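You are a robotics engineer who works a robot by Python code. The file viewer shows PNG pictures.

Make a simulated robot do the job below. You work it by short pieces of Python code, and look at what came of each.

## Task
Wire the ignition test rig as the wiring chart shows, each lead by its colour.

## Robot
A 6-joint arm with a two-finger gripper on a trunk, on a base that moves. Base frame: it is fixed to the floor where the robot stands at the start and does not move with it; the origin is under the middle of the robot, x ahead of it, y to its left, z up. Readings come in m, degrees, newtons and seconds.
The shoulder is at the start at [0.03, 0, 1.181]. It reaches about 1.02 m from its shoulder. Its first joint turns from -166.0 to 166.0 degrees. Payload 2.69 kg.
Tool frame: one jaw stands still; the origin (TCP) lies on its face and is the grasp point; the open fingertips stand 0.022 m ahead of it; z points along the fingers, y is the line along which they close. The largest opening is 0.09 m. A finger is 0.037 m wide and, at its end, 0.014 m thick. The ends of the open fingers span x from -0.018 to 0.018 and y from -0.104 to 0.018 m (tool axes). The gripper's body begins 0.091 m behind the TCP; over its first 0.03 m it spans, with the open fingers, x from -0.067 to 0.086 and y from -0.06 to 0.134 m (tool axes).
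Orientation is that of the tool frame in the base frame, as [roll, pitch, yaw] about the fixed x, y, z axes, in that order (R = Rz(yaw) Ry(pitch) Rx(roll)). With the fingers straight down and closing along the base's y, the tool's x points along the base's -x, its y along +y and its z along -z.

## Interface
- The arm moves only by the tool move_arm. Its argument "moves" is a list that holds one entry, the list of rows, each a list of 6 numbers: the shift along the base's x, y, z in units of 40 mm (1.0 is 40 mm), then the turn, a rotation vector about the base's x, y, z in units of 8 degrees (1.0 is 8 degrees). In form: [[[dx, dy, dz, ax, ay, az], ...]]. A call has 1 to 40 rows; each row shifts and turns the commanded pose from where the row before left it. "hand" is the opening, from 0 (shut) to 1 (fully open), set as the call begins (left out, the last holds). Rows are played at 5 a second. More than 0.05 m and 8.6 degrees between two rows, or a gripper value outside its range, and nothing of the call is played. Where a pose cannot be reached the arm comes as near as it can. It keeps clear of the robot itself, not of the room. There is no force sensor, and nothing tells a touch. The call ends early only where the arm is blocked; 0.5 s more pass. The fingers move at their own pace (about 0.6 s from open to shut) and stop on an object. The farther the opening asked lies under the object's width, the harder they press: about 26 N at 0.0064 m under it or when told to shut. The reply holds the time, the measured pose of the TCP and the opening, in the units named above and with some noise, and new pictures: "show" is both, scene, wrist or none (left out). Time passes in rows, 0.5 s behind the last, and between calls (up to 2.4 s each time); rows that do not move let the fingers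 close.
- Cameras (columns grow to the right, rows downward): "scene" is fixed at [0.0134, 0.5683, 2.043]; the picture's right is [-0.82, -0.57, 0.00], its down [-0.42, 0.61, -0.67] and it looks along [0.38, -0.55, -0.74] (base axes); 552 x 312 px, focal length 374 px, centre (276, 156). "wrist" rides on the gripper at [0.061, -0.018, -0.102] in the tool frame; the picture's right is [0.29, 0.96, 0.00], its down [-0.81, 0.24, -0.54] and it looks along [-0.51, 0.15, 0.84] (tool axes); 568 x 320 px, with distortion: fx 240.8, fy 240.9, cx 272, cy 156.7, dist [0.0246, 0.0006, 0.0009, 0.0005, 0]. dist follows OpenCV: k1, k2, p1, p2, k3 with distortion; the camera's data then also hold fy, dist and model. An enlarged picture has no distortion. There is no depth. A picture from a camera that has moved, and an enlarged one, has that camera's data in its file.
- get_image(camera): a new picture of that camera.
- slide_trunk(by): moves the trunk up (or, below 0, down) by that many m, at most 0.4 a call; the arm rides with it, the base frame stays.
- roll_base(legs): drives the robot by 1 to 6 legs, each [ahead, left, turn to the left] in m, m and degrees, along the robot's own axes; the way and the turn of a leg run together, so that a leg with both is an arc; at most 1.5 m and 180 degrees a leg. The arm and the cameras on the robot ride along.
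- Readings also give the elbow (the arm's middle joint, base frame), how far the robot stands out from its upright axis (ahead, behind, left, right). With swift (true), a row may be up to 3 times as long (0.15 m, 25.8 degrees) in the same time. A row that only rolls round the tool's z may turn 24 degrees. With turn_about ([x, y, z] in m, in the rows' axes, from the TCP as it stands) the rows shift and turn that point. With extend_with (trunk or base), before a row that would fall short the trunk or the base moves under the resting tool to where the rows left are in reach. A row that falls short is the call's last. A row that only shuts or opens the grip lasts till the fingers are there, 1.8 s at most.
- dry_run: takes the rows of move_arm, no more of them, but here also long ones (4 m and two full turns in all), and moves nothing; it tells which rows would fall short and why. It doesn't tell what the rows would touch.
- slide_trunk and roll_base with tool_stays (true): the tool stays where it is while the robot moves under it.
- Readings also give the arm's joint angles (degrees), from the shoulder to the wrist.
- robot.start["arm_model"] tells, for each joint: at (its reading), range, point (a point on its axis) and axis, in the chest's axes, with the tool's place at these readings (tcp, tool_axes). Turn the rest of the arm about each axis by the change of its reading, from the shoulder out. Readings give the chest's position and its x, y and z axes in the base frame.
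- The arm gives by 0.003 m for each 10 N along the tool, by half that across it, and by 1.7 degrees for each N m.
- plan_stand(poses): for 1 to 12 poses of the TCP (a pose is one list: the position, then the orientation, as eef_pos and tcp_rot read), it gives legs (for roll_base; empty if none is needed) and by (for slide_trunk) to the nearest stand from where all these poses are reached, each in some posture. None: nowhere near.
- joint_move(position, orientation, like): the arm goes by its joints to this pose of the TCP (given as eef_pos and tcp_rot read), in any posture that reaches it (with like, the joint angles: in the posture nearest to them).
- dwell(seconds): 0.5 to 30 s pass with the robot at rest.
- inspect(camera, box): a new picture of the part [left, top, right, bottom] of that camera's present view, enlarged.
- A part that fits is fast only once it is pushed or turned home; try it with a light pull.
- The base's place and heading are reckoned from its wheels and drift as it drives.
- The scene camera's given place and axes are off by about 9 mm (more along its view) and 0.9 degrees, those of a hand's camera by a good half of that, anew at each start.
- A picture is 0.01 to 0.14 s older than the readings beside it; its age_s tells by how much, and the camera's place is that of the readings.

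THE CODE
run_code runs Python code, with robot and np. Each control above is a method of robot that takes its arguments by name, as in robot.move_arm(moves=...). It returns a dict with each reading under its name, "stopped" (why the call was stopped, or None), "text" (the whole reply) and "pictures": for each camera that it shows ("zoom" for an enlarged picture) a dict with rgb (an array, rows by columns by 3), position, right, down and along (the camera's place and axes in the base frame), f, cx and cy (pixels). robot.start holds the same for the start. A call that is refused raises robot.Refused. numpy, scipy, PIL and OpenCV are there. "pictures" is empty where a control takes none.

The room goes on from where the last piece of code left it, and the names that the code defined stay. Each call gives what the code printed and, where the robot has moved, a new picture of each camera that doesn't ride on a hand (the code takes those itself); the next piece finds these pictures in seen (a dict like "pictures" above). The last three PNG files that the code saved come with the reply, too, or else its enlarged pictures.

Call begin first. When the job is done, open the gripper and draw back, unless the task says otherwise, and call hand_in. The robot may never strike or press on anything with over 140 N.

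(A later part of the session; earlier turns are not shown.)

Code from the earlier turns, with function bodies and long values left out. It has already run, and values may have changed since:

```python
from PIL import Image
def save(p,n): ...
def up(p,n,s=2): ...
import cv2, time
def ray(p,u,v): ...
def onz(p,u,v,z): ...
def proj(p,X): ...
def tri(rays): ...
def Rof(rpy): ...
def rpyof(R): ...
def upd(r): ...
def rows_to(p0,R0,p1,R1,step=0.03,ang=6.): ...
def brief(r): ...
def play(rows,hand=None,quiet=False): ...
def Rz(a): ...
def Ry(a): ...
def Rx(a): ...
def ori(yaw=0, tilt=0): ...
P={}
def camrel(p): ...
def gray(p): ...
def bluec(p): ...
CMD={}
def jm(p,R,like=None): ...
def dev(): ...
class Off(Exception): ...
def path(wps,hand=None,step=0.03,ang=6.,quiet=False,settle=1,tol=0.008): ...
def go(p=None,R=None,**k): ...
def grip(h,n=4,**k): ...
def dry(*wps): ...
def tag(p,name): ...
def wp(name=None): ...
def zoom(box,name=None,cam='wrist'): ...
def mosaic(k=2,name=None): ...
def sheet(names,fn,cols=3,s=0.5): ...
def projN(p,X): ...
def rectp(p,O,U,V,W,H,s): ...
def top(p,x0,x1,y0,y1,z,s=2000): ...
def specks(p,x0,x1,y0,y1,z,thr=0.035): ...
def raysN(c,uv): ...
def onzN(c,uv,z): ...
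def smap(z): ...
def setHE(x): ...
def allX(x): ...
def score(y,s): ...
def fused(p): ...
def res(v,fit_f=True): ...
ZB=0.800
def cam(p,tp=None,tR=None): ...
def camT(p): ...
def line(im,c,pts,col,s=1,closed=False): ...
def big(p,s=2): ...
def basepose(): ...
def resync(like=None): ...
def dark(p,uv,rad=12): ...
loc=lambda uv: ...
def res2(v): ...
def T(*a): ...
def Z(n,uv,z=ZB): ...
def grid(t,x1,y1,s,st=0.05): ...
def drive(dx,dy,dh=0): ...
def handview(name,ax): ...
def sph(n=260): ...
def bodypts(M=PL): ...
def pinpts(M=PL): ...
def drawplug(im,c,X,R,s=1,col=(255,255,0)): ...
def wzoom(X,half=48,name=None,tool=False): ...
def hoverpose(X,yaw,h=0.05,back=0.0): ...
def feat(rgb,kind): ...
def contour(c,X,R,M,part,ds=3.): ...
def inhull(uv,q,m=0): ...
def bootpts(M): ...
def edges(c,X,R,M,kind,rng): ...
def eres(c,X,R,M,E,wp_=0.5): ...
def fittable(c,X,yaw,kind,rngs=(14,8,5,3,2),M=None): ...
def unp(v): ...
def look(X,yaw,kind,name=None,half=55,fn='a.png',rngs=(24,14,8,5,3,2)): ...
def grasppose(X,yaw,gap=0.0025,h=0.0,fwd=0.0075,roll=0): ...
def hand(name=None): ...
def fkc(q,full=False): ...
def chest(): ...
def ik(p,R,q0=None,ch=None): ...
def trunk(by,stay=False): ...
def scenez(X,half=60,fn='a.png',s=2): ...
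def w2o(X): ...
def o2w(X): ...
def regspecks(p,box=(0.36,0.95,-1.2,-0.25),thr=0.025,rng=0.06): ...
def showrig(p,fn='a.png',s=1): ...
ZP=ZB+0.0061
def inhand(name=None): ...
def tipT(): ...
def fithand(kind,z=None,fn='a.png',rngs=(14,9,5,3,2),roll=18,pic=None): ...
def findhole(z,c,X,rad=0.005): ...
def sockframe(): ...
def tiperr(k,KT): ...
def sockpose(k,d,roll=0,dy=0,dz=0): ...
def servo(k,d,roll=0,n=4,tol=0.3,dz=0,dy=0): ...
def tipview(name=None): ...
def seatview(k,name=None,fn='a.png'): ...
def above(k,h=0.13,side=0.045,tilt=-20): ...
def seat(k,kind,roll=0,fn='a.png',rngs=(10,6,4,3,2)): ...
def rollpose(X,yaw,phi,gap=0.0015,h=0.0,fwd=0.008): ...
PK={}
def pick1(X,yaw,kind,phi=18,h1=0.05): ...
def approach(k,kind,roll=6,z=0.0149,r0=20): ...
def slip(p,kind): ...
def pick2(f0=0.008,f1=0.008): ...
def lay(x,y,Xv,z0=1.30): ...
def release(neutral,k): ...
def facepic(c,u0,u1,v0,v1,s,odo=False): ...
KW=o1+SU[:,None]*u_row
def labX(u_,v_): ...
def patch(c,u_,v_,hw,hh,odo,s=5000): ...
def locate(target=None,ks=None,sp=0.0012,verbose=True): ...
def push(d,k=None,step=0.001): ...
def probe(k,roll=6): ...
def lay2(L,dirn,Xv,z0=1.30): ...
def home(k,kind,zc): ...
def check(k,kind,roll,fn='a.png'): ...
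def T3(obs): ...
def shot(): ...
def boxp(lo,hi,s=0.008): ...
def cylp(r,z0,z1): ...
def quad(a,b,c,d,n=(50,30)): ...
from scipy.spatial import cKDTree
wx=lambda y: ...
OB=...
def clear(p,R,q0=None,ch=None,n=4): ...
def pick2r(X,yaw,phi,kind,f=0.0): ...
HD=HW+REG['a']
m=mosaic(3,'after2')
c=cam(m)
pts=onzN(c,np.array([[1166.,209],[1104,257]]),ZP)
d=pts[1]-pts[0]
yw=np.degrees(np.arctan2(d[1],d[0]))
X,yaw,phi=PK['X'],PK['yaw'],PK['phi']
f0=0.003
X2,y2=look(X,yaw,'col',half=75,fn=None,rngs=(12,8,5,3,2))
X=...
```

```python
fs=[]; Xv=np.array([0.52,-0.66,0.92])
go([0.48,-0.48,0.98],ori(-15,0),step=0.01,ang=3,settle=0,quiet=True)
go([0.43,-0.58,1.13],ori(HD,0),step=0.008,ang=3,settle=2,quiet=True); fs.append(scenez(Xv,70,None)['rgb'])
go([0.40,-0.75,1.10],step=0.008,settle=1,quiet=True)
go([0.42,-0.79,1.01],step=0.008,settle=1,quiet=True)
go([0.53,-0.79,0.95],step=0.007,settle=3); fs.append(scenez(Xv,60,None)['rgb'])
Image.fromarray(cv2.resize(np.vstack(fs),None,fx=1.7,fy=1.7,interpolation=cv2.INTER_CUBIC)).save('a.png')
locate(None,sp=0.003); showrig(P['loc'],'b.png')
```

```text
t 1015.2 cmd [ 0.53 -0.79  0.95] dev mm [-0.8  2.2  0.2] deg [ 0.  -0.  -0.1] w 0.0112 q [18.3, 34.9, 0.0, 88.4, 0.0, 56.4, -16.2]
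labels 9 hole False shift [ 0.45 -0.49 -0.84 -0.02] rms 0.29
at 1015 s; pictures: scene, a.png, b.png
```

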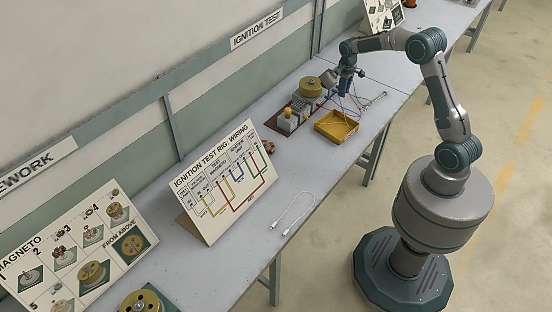

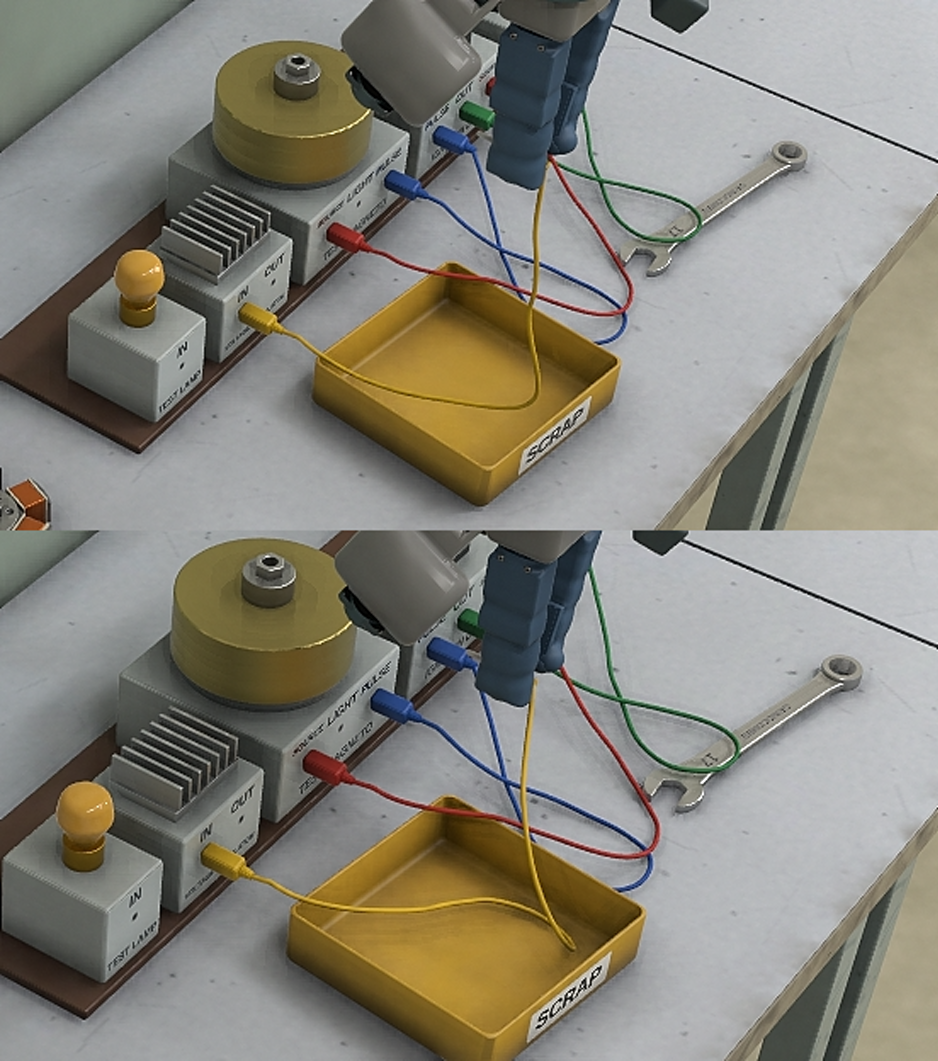

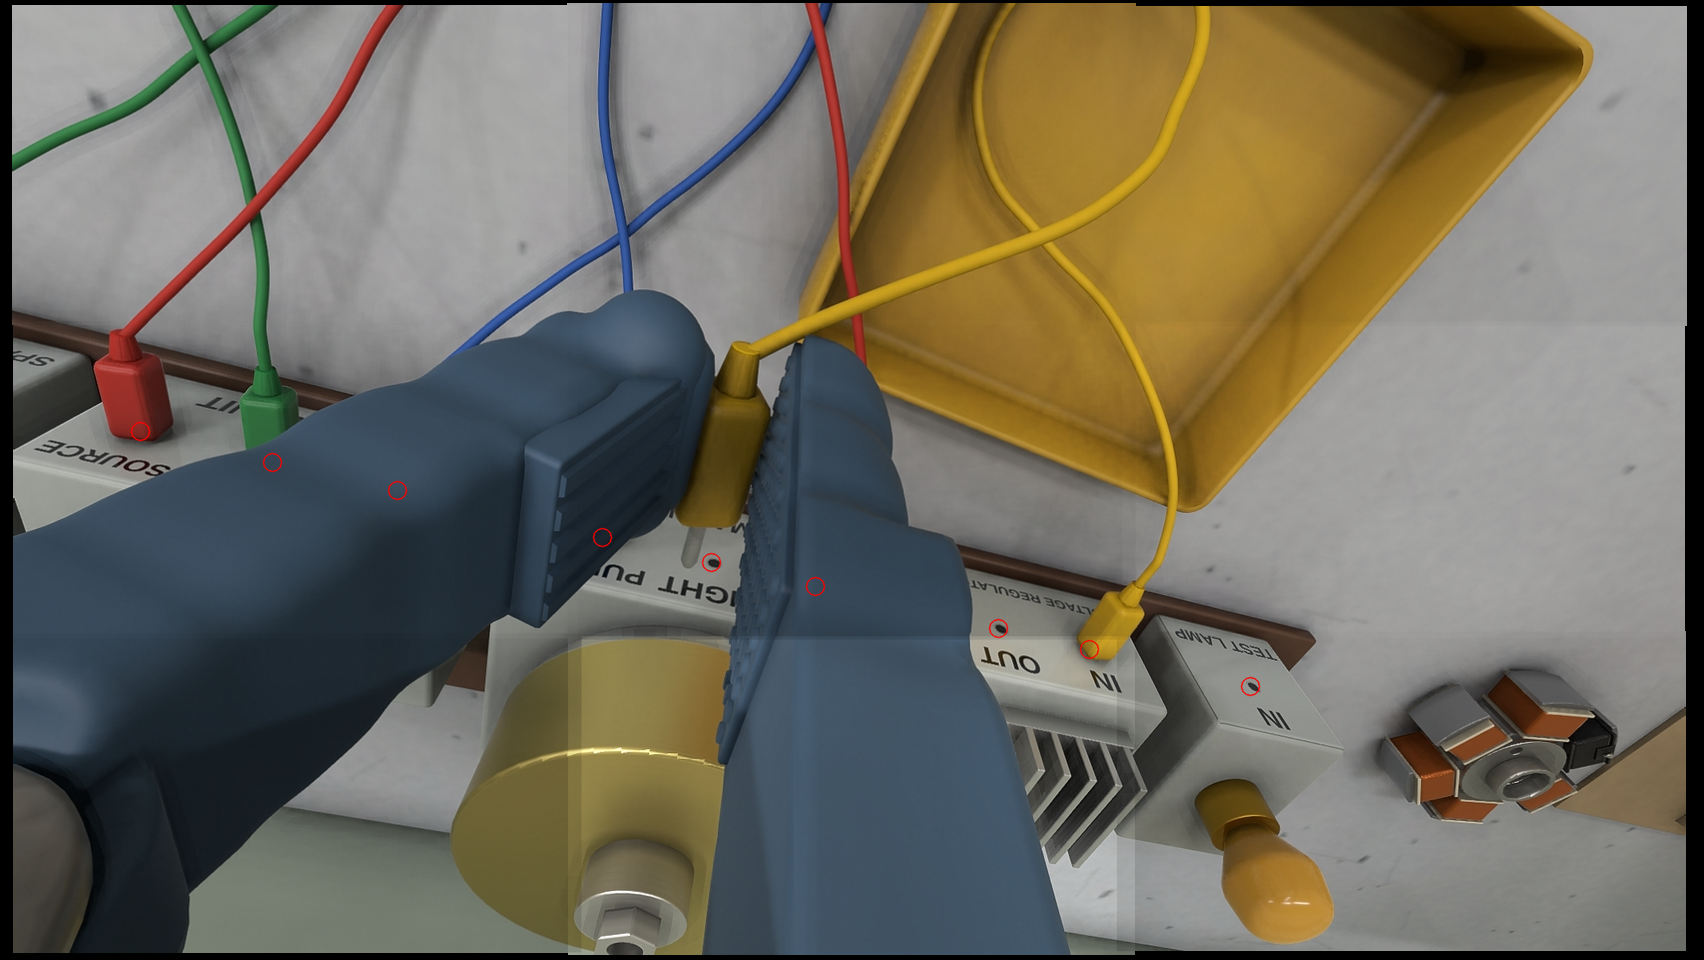

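```python
c=cam(P['loc']); F=sockframe(); S5=w2o(KW[4])
for nm,uv,z in [('rim R',(803,322),0.84),('rim mid',(1000,438),0.84),('rim L',(1188,512),0.84),('red',(860,360),0.843),('red2',(845,230),0.843),('blue',(628,290),0.83)]:
    X=onzN(c,np.array([uv],float),z)[0]; print(nm,(F.T@(X-S5)*1e3).round(1))
c=cam(P['after9']); print('(older view)')
for nm,uv,z in [('rim R',(1195,385),0.84),('rim L',(1485,521),0.84),('red',(1222,495),0.843),('red2',(1238,410),0.843),('blue',(1032,440),0.843),('blue',(1027,340),0.835)]:
    X=onzN(c,np.array([uv],float),z)[0]; print(nm,(F.T@(X-S5)*1e3).round(1))
```

```text
rim R [-97.    6.7  -3.9]
rim mid [-77.1  81.4  -3.9]
rim L [-68.6 158.8  -3.9]
red [-91.4  26.8  -0.9]
red2 [-127.5   10.    -0.9]
blue [-87.6 -47.5 -13.9]
(older view)
rim R [-86.5  10.7  -3.9]
rim L [-66.7 159.2  -3.9]
red [-49.   41.9  -0.9]
red2 [-82.6  29.6  -0.9]
blue [-50.5 -41.3  -0.9]
blue [-84.3 -55.3  -8.9]
at 1015 s; pictures: none, as the robot has not moved
```

```python
approach(5,'col',roll=3,z=0.0146,r0=18)
showrig(P['loc'],'b.png'); scenez(w2o(KW[4])+[-0.03,0,0.03],46,'c.png',2)
```

```text
t 1017.7 cmd [ 0.5753 -0.7808  0.8838] dev mm [-1.9 -0.8 -1. ] deg [ 0.2 -0.  -0. ] w 0.0112 q [17.6, 45.2, 0.0, 80.7, 3.8, 54.7, -17.7]
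labels 12 hole True shift [2.07 1.79 1.06 0.09] rms 0.29
labels 9 hole True shift [-1.61 -0.22  0.27  0.04] rms 0.34
in hand [-8.53 -7.66 -0.29  6.8 ] tip mm [-36.08  -7.52  14.6 ] med 0.26 [43, 88]
[-9.836   0.3527  3.7869]
at 1019 s; pictures: scene, a.png, b.png, c.png
```

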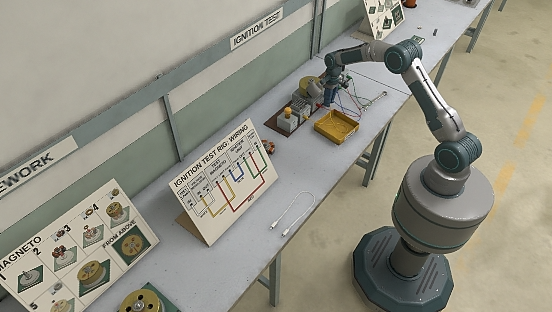

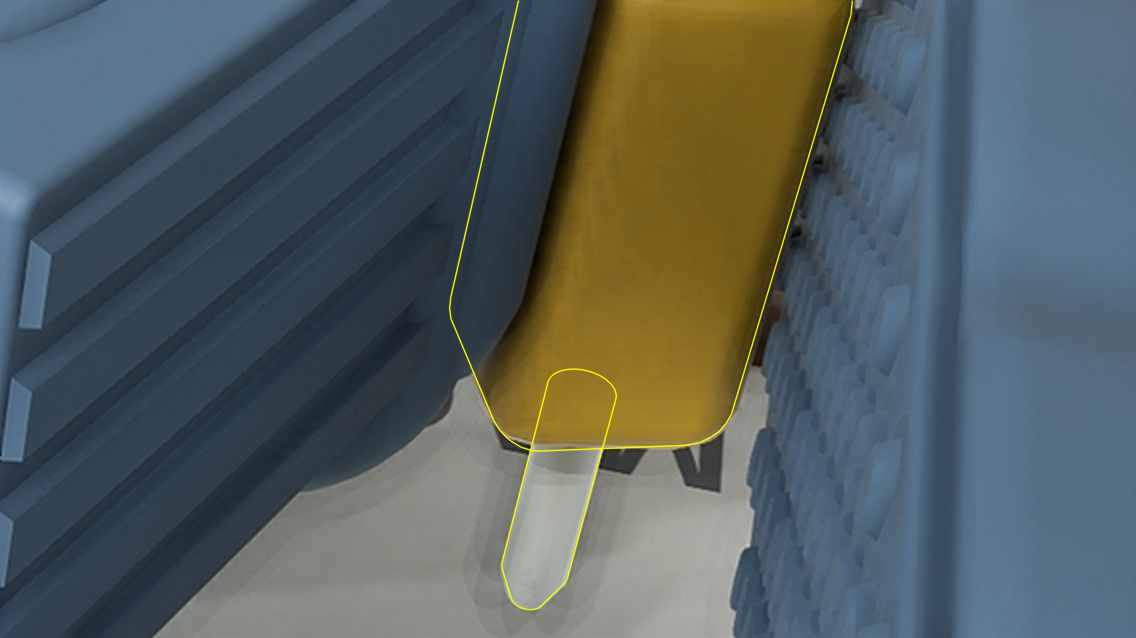

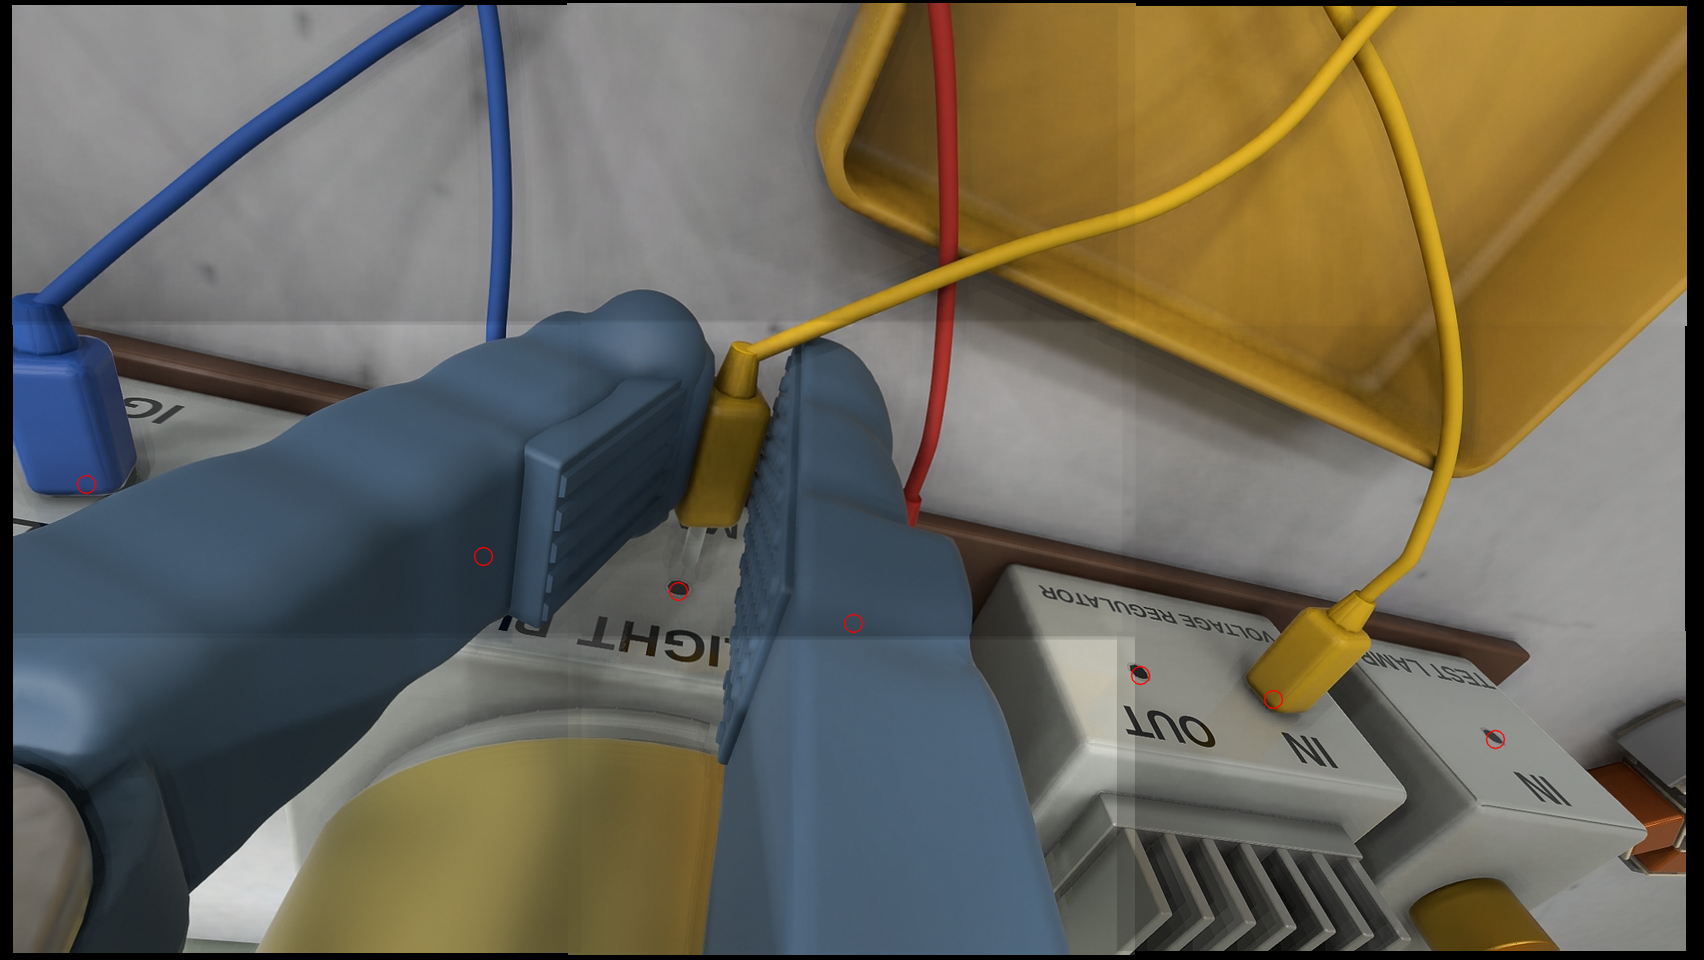

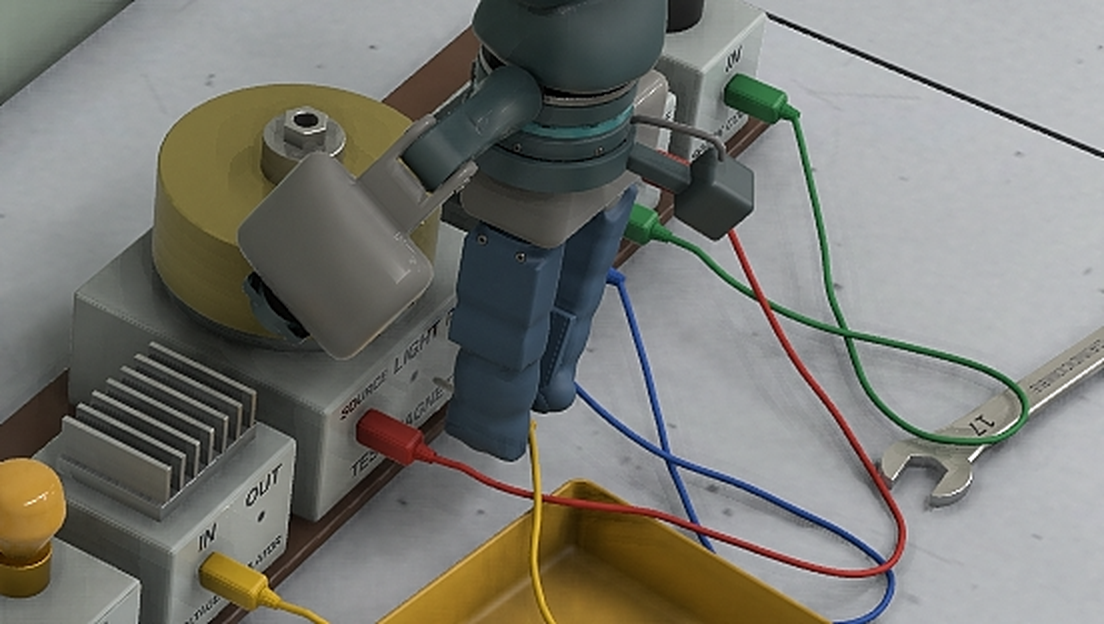

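```python
probe(5,roll=3)
```

```text
servo -0.005 err [-5.51  1.79  0.51]
 servo -0.005 err [-4.66  0.38 -0.67]
 servo -0.002 err [-1.97  0.82  0.47]
 servo -0.002 err [-2.54  0.06  0.32]
 push 0.002 tip [-0.28 -0.53  0.31] lag [-0.26  0.65 -0.  ] rot [ 0.1 -0.   0.3] w 0.0112
 push 0.0015 tip [ 0.78 -0.21  0.14] lag [0.18 0.28 0.21] rot [-0.  -0.1  0.2] w 0.0112
 push 0.0015 tip [ 2.18 -0.07  0.48] lag [ 0.29  0.17 -0.12] rot [-0.  -0.2  0.3] w 0.0112
at 1027 s; pictures: scene, a.png
```

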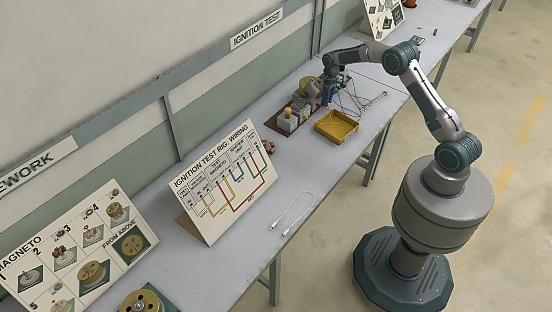

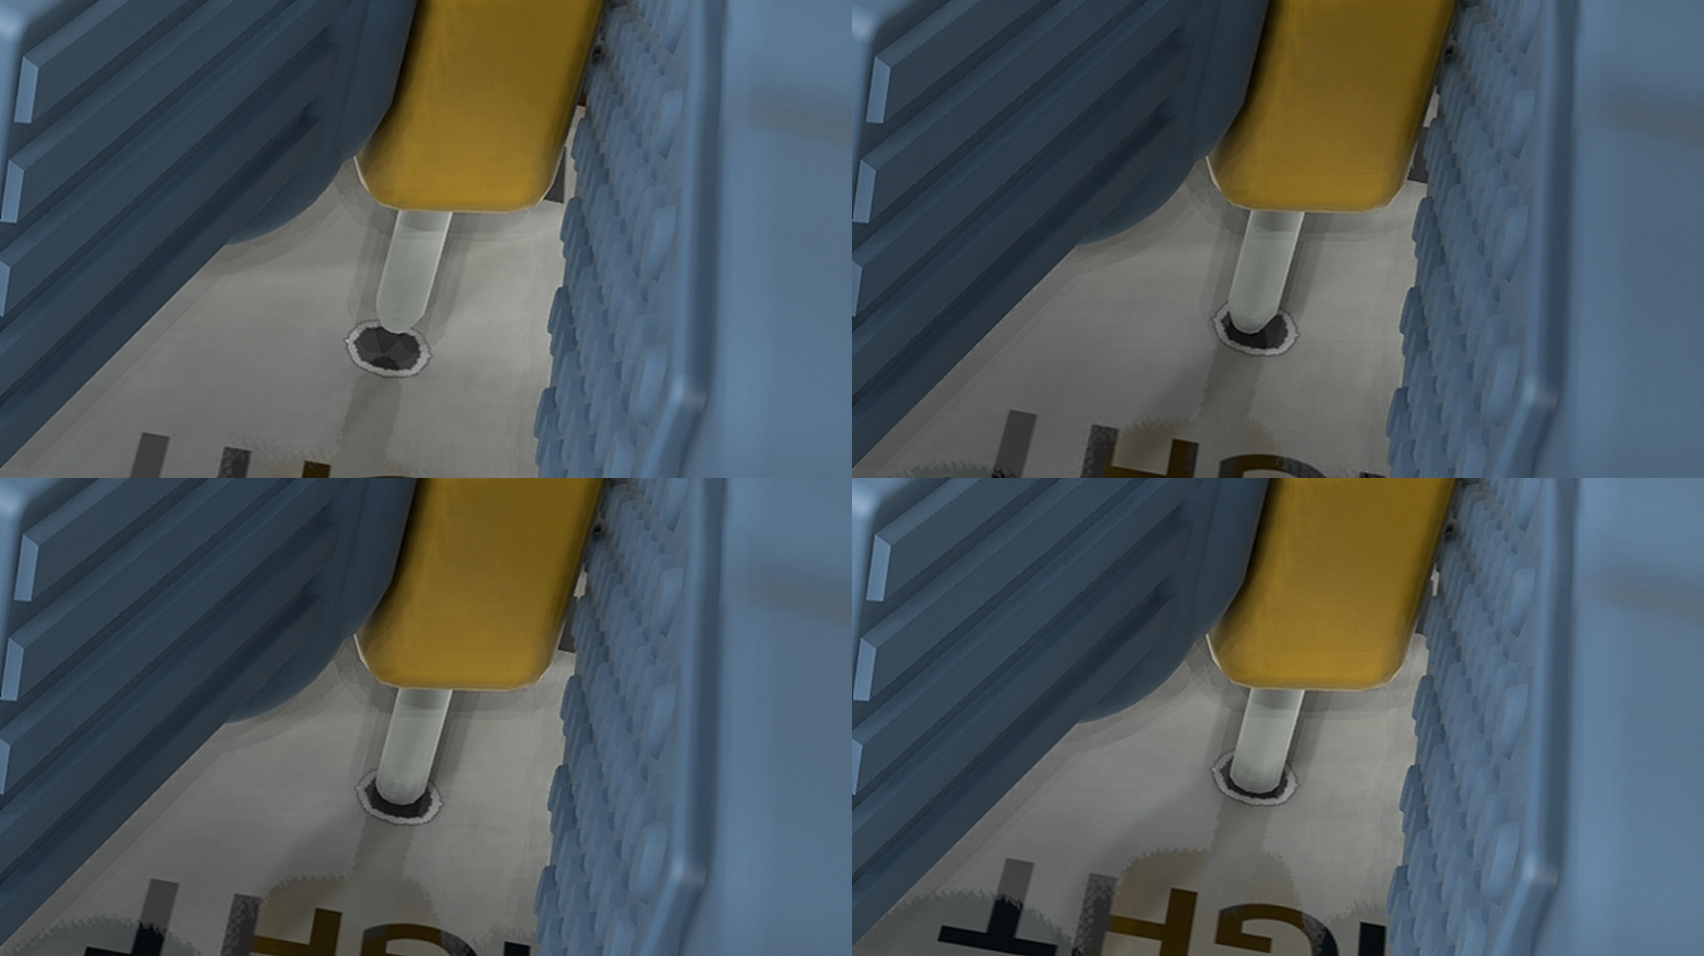

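```python
home(5,'col',0.0149)
```

```text
push 0.002 tip [4.74 0.05 0.01] lag [-0.02  0.07  0.03] rot [ 0.1 -0.1  0.2] w 0.0112
   depth 4.72 slip 0.01 lag -0.02
 push 0.002 tip [ 6.59  0.21 -0.21] lag [ 0.15 -0.12  0.3 ] rot [ 0.1 -0.2  0.2] w 0.0112
   depth 6.58 slip 0.01 lag 0.15
 push 0.002 tip [7.67 0.06 0.08] lag [ 0.99 -0.08 -0.17] rot [0.1 0.2 0. ] w 0.0112
   depth 7.64 slip 0.02 lag 0.99
 push 0.002 tip [8.34 0.05 0.04] lag [ 2.33 -0.06 -0.13] rot [0.1 0.2 0. ] w 0.0112
   depth 8.32 slip 0.02 lag 2.33
 push 0.002 tip [ 9.37  0.1  -0.25] lag [ 3.26 -0.02  0.09] rot [0.3 0.3 0.1] w 0.0112
   depth 9.35 slip 0.01 lag 3.26
 push 0.002 tip [12.51  0.21 -0.28] lag [ 2.12 -0.13  0.14] rot [0.3 0.2 0.1] w 0.0112
   depth 12.54 slip -0.02 lag 2.12
 push 0.0012 tip [13.38 -0.03  0.21] lag [ 2.47  0.09 -0.37] rot [0.2 0.3 0.1] w 0.0112
   depth 13.44 slip -0.06 lag 2.47
 push 0.0012 tip [14.2   0.08 -0.05] lag [ 2.83 -0.   -0.15] rot [0.2 0.3 0.1] w 0.0112
   depth 14.23 slip -0.03 lag 2.83
 push 0.0012 tip [14.19  0.03 -0.05] lag [ 3.99  0.03 -0.23] rot [0.2 0.5 0. ] w 0.0112
   depth 14.21 slip -0.02 lag 3.99
 push 0.0012 tip [14.19  0.02 -0.02] lag [ 5.18 -0.   -0.28] rot [0.2 0.6 0. ] w 0.0112
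   depth 14.20 slip -0.01 lag 5.18
 push -0.0052 tip [14.41  0.3  -0.37] lag [-0.15 -0.2   0.24] rot [0.3 0.2 0.1] w 0.0112
 push -0.0022 tip [14.11  0.05  0.09] lag [-1.97  0.07 -0.06] rot [ 0.1 -0.1  0.2] w 0.0112
slip after pull -0.02
at 1038 s; pictures: scene, a.png
```

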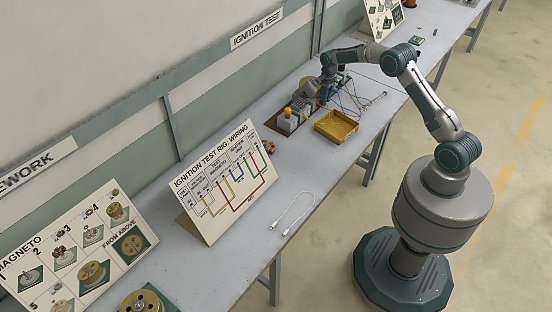

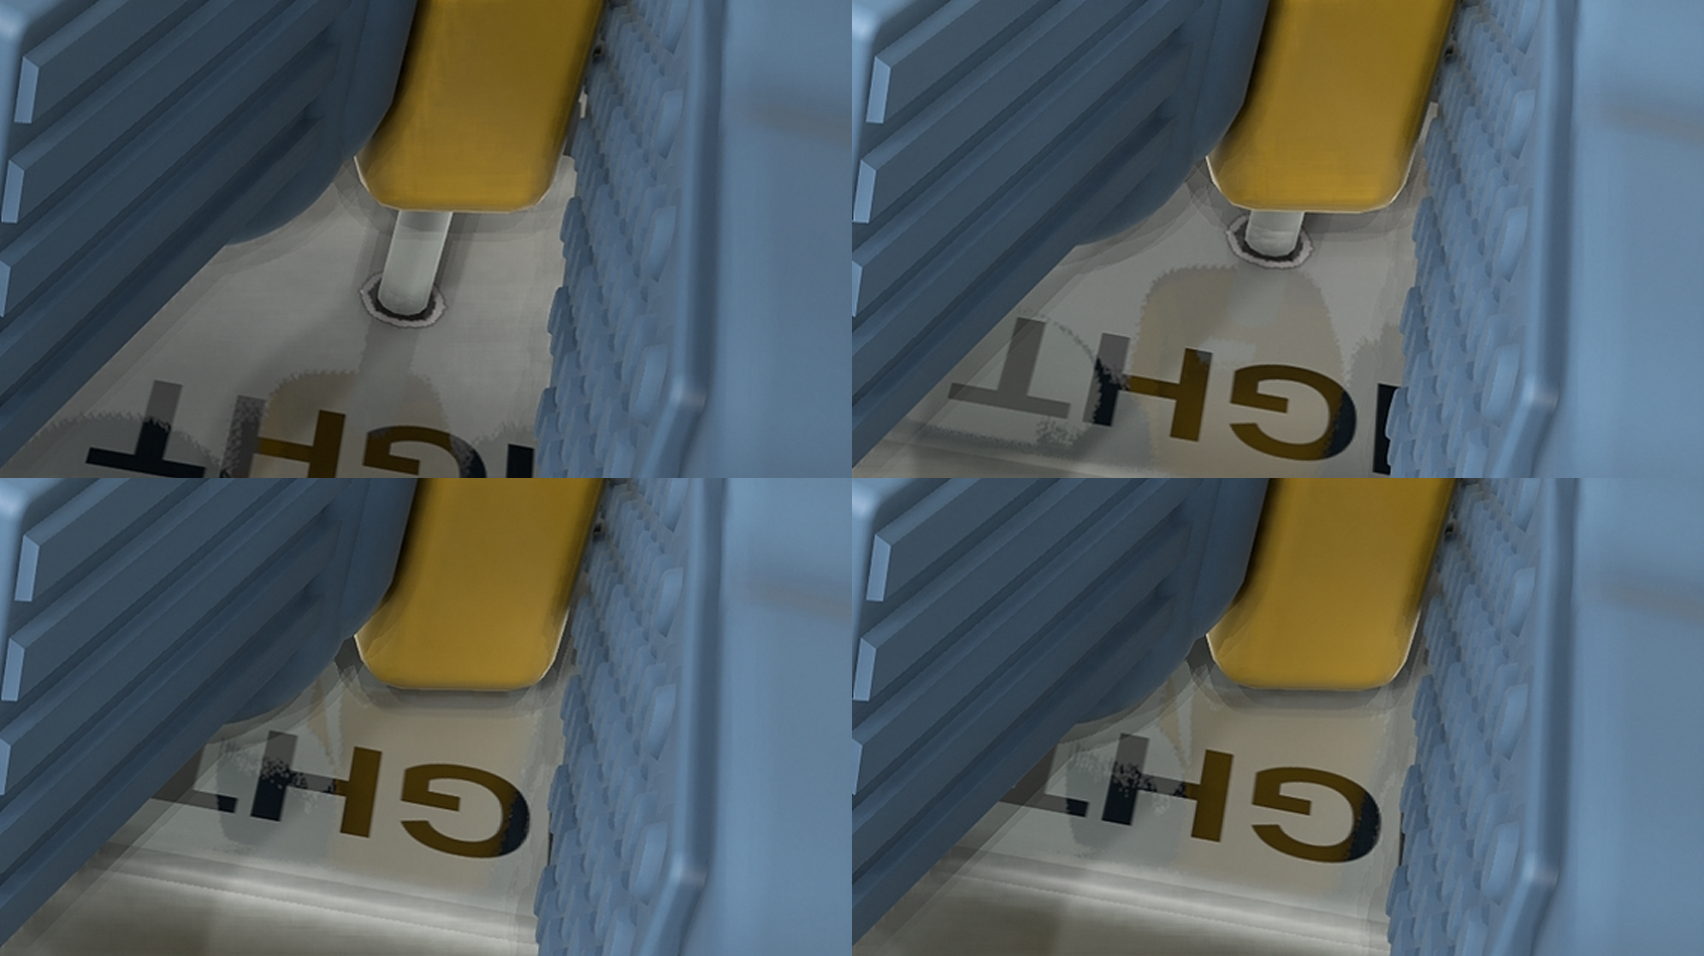

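```python
release(0.002,5); o=check(5,'col',-20,'a.png'); m=mosaic(3,'after5'); showrig(m,'b.png')
```

```text
t 1045.0 cmd [ 0.6009 -0.781   0.93  ] dev mm [-3.6  2.  -1.7] deg [0.2 0.1 0.2] w 0.0171 q [16.8, 45.4, 0.0, 72.4, 3.4, 62.9, -16.2]
labels 11 hole False shift [-1.83  0.97  2.65 -0.  ] rms 0.19
socket 5 gap mm -0.05 roll -21.0 side -0.21 med 0.48
at 1046 s; pictures: scene, a.png, b.png
```

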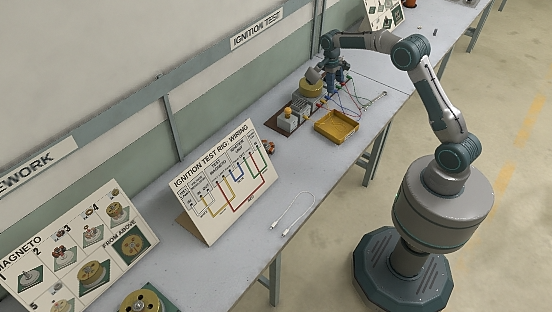

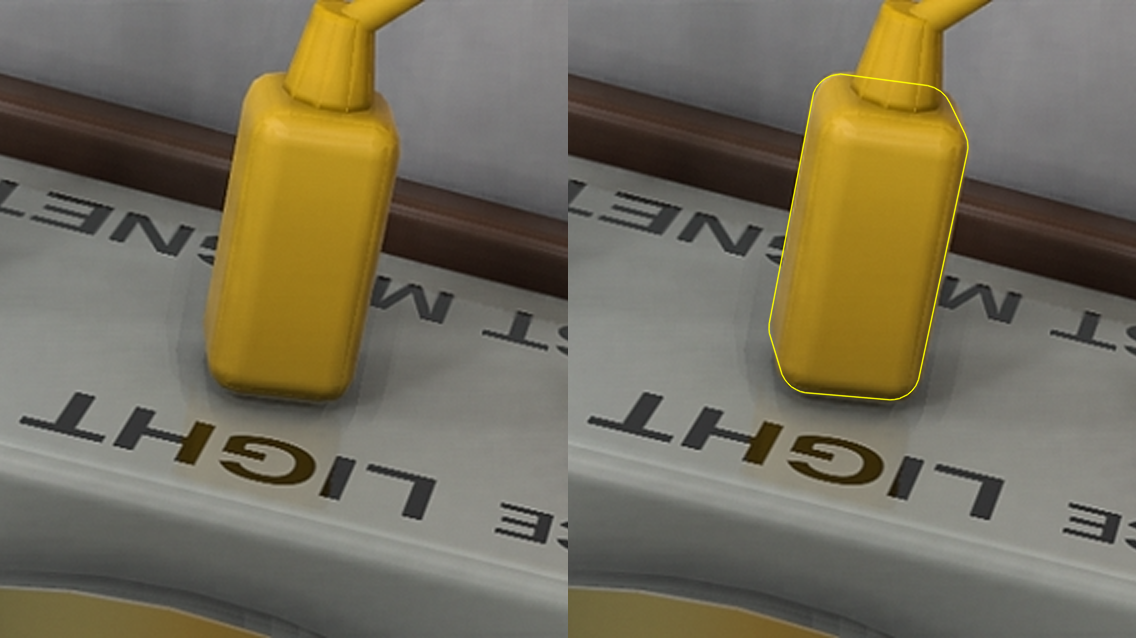

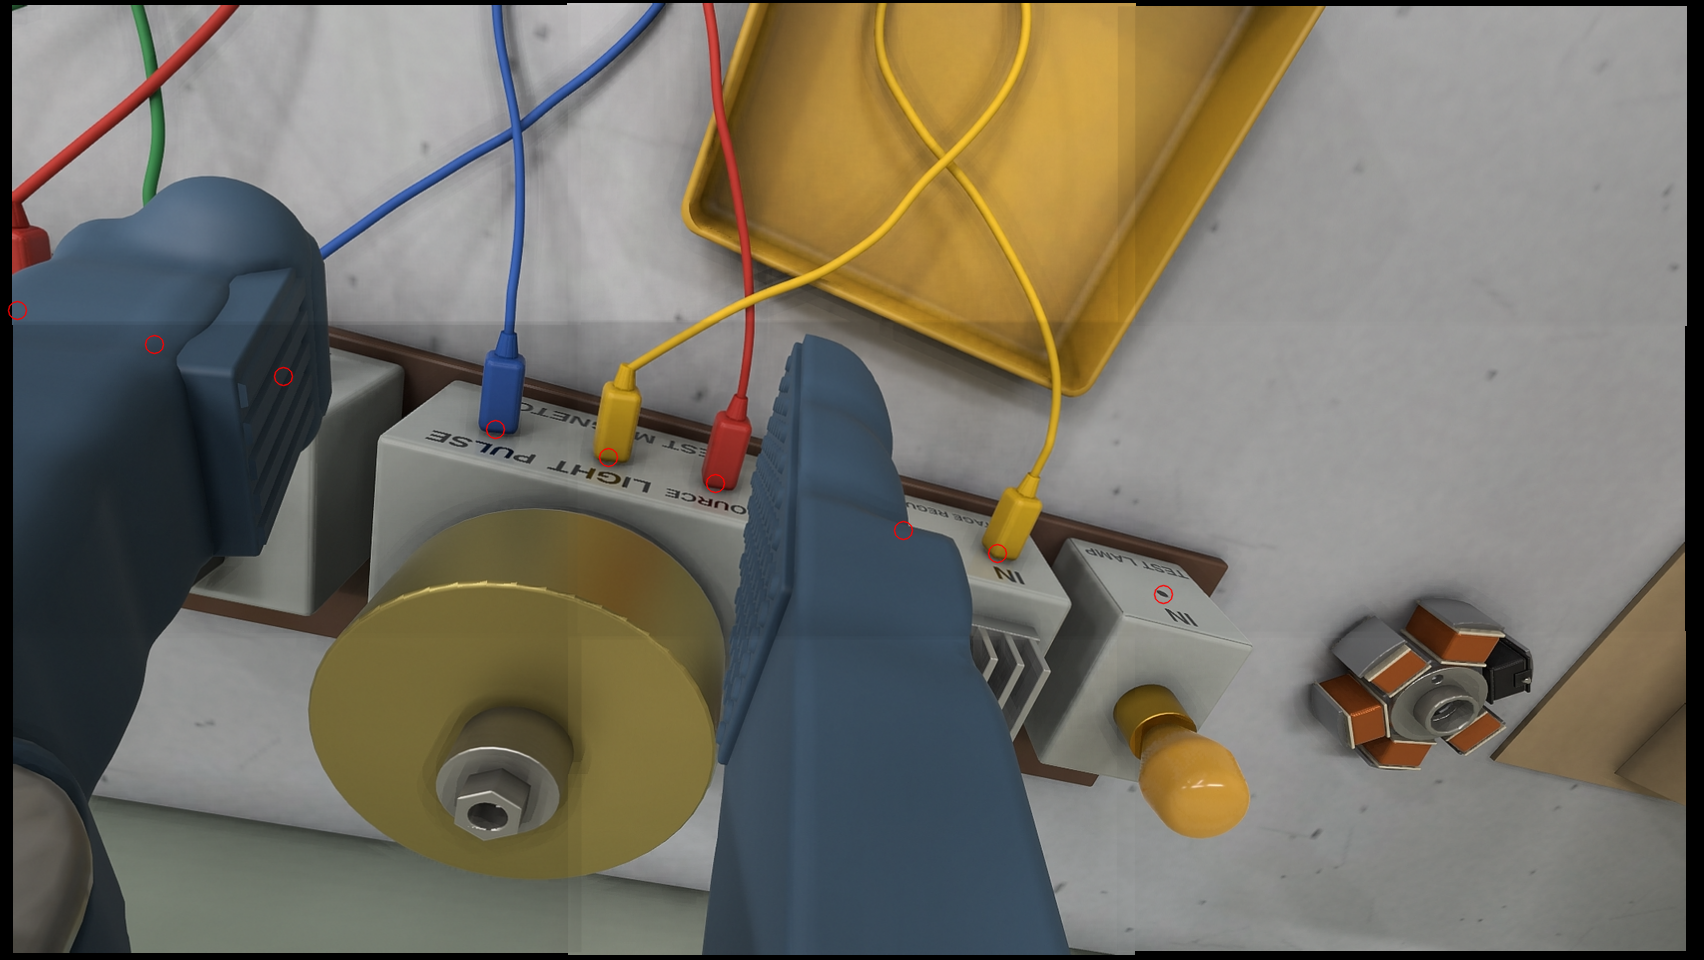

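```python
go([0.38,-0.62,1.12],ori(0,0),settle=0,quiet=True)
drive(0.0,0.29)
go([0.40,-0.20,1.10],ori(0,-10),settle=3)
m=mosaic(3,'w1'); Image.fromarray(m['rgb']).save('a.png')
```

```text
[-0.0742, -0.3136, 0.3] None [0.3762, -0.3298, 1.1187] [179.9, -0.1, -179.6]
t 1052.0 p [0.3752, -0.3305, 1.1184] rpy [179.9, -0.2, -180.0] w 0.0716 q [2.5, 2.4, 0.0, 108.7, 0.1, 69.0, -2.2] stop None
t 1053.8 cmd [ 0.4 -0.2  1.1] dev mm [-2.1  0.   0.5] deg [-0.1 -0.2 -0.2] w 0.0716 q [-13.0, 13.4, 0.0, 98.3, 2.1, 77.8, 12.7]
at 1054 s; pictures: scene, a.png
```

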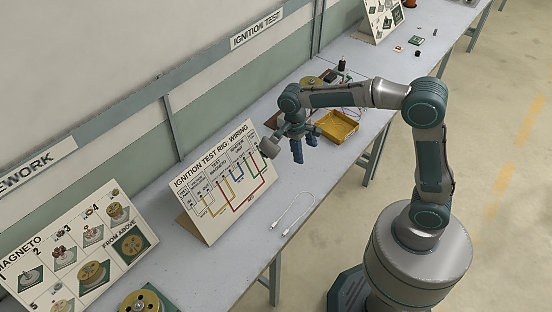

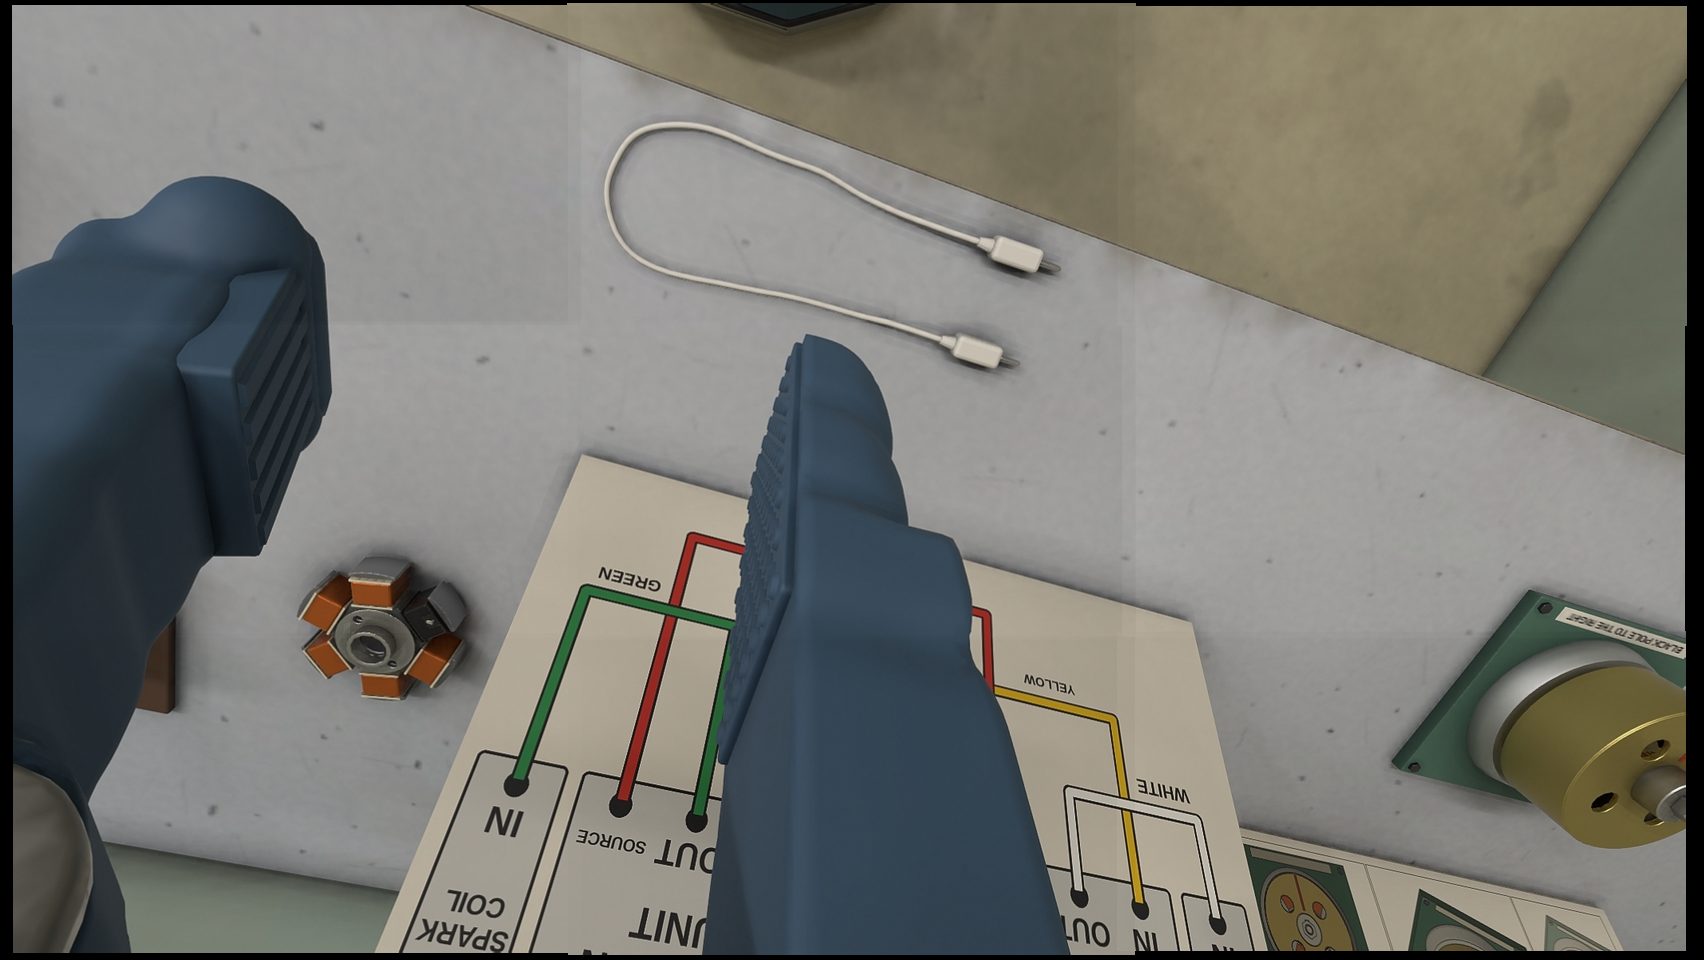

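```python
c=cam(m); ft=onzN(c,np.array([[583.,455],[1192,623]]),ZB); print('front foot',ft)
pts=onzN(c,np.array([[977.,352],[1018,363],[1015,254],[1060,268]]),ZP); print(pts)
d=pts[1]-pts[0]; yw=np.degrees(np.arctan2(d[1],d[0])); print(yw)
sh=np.r_[(ft.mean(0)-np.array([0.5485,-0.072,0.8]))[:2],0]; print('shift',sh)
OT={k:cKDTree(v+sh) for k,v in OB.items()}
for h in (0.15,0.05,0): print(clear(*rollpose(pts[0],yw,17,0,h)))
if clear(*rollpose(pts[0],yw,17,0,0))[2][0][0]>30:
    go(*rollpose(pts[0],yw,17,0,0.15),hand=0.5,settle=1)
    pick1(pts[0],yw,'white',phi=17)
```

```text
front foot [[ 0.5405 -0.279   0.8   ]
 [ 0.5545  0.1456  0.8   ]]
[[ 0.4156 -0.0736  0.8061]
 [ 0.4151 -0.0481  0.8061]
 [ 0.359  -0.0734  0.8061]
 [ 0.3588 -0.0463  0.8061]]
91.18090433875193
shift [-0.001   0.0053  0.    ]
(array([-23.3,  31.5,   0. ,  93. ,   6.8,  71.3, -70.7]), 0.0, [(144, 'fing', 'board'), (154, 'hous', 'board'), (174, 'fing', 'strut1'), (180, 'hous', 'strut1')])
(array([-23.3,  39.5,   0. ,  96.6,   7.5,  59.9, -72.3]), 0.0, [(95, 'fing', 'board'), (105, 'hous', 'board'), (134, 'cam', 'board'), (136, 'fing', 'strut1')])
(array([-23.3,  44.3,   0. ,  96.9,   7.9,  54.7, -73.1]), 0.0, [(71, 'fing', 'board'), (80, 'hous', 'board'), (110, 'cam', 'board'), (116, 'flange', 'board')])
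t 1058.3 cmd [ 0.4122 -0.0817  0.971 ] dev mm [-2.2 -0.6 -2.5] deg [-0.3  0.1  0. ] w 0.0448 q [-23.7, 31.0, 0.0, 93.7, 6.8, 71.2, -70.3]
t 1060.0 cmd [ 0.4122 -0.0817  0.871 ] dev mm [-2.7 -2.8  0.3] deg [-0.2  0.1  0. ] w 0.0448 q [-23.5, 38.7, 0.0, 97.6, 7.4, 59.6, -72.0]
plug [ 0.4142 -0.0739  0.8061] 88.5 med 0.45 119 in tool mm [ -9.1 -22.1  61.4]
t 1061.5 cmd [ 0.4115 -0.0804  0.841 ] dev mm [ 0.2 -0.6 -0. ] deg [-0.1  0.1  0.4] w 0.0329 q [-23.5, 41.8, 0.0, 97.6, 8.4, 56.4, -70.4]
plug [ 0.4133 -0.0748  0.8061] 89.5 med 0.33 158 in tool mm [ -5.8 -11.5  33.2]
at 1062 s; pictures: scene, a.png, b.png
```

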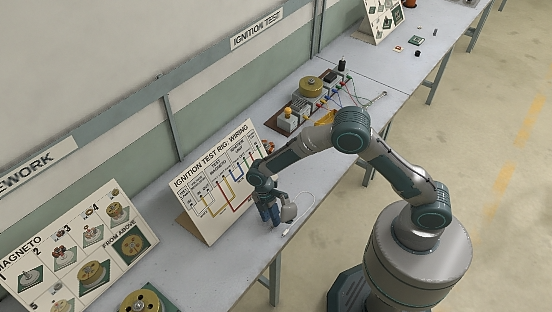

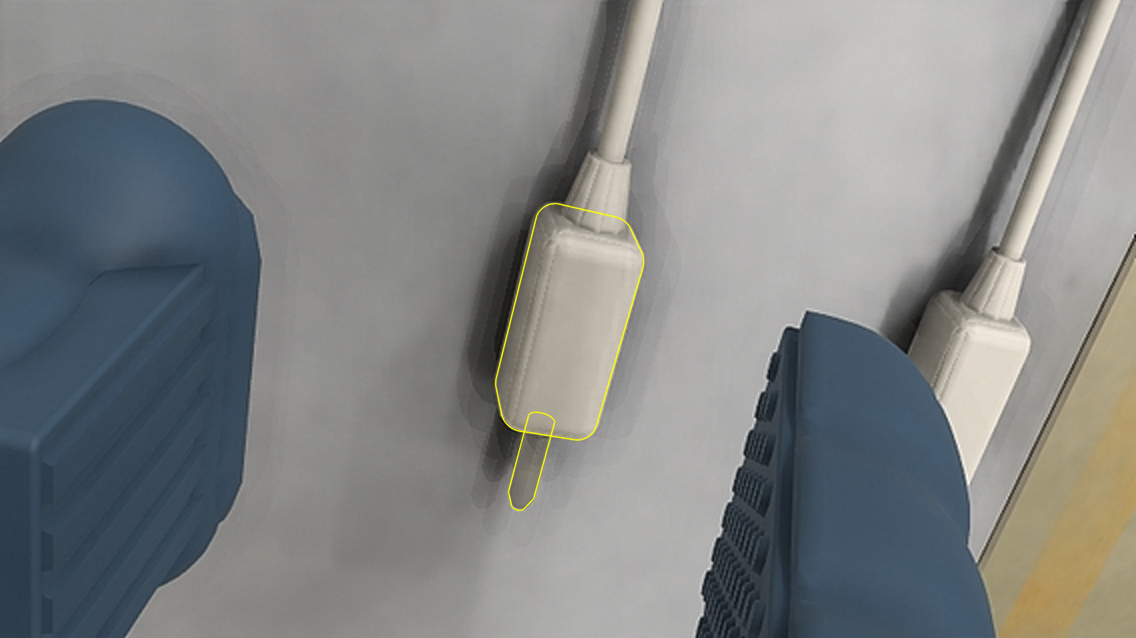

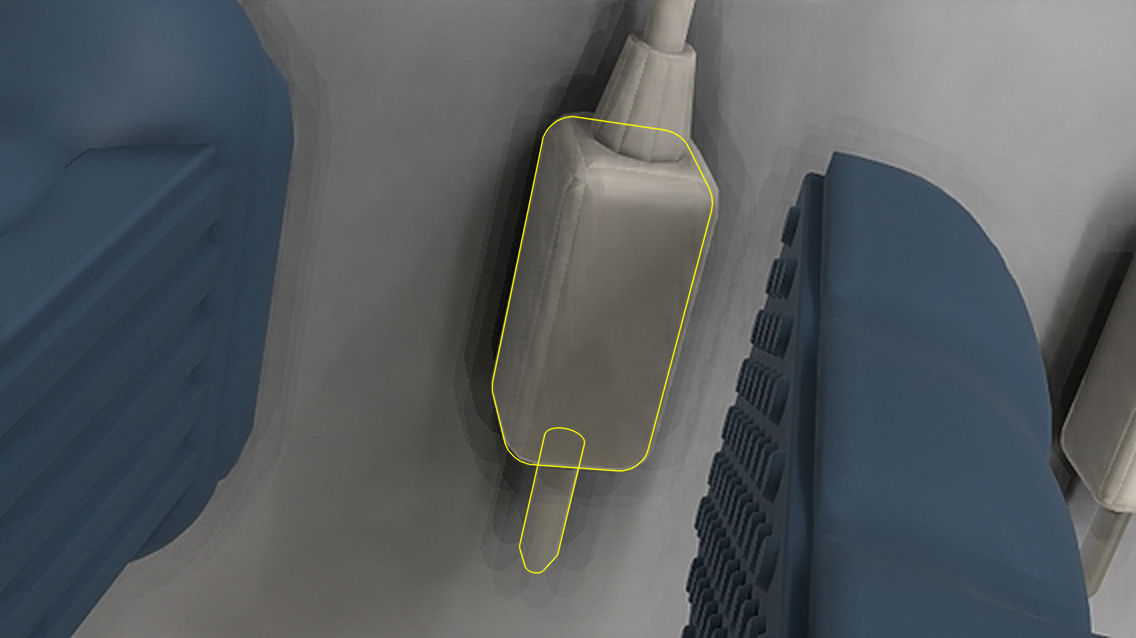

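```python
PK['yaw']=89.0; pick2(0.0085,0.0085)
```

```text
t 1063.5 cmd [ 0.4083 -0.0831  0.826 ] dev mm [-0.4 -0.2 -0.9] deg [-0.3  0.3  0.3] w 0.0196 q [-23.5, 43.0, 0.0, 98.4, 8.4, 54.6, -71.2]
plug [ 0.4127 -0.0744  0.8061] 88.3 med 0.23 136 in tool mm [-8.7 -9.6 17.5]
t 1065.1 cmd [ 0.4091 -0.0829  0.821 ] dev mm [ 1.  -0.1  1.3] deg [-0.3 -0.2  0.1] w 0.0184 q [-23.4, 43.4, 0.0, 98.0, 8.3, 54.2, -71.2]
t 1067.7 cmd [ 0.4091 -0.0829  0.821 ] dev mm [ 1.6 -1.   1.4] deg [-0.1 -0.2  0.1] w 0.0114 q [-23.4, 43.4, 0.0, 98.3, 8.5, 53.9, -71.5]
t 1068.8 cmd [ 0.4091 -0.0829  0.836 ] dev mm [ 1.3 -0.4 -0.4] deg [-0.1 -0.1  0.1] w 0.0114 q [-23.4, 41.9, 0.0, 98.4, 8.4, 55.2, -71.2]
at 1069 s; pictures: scene, a.png
```

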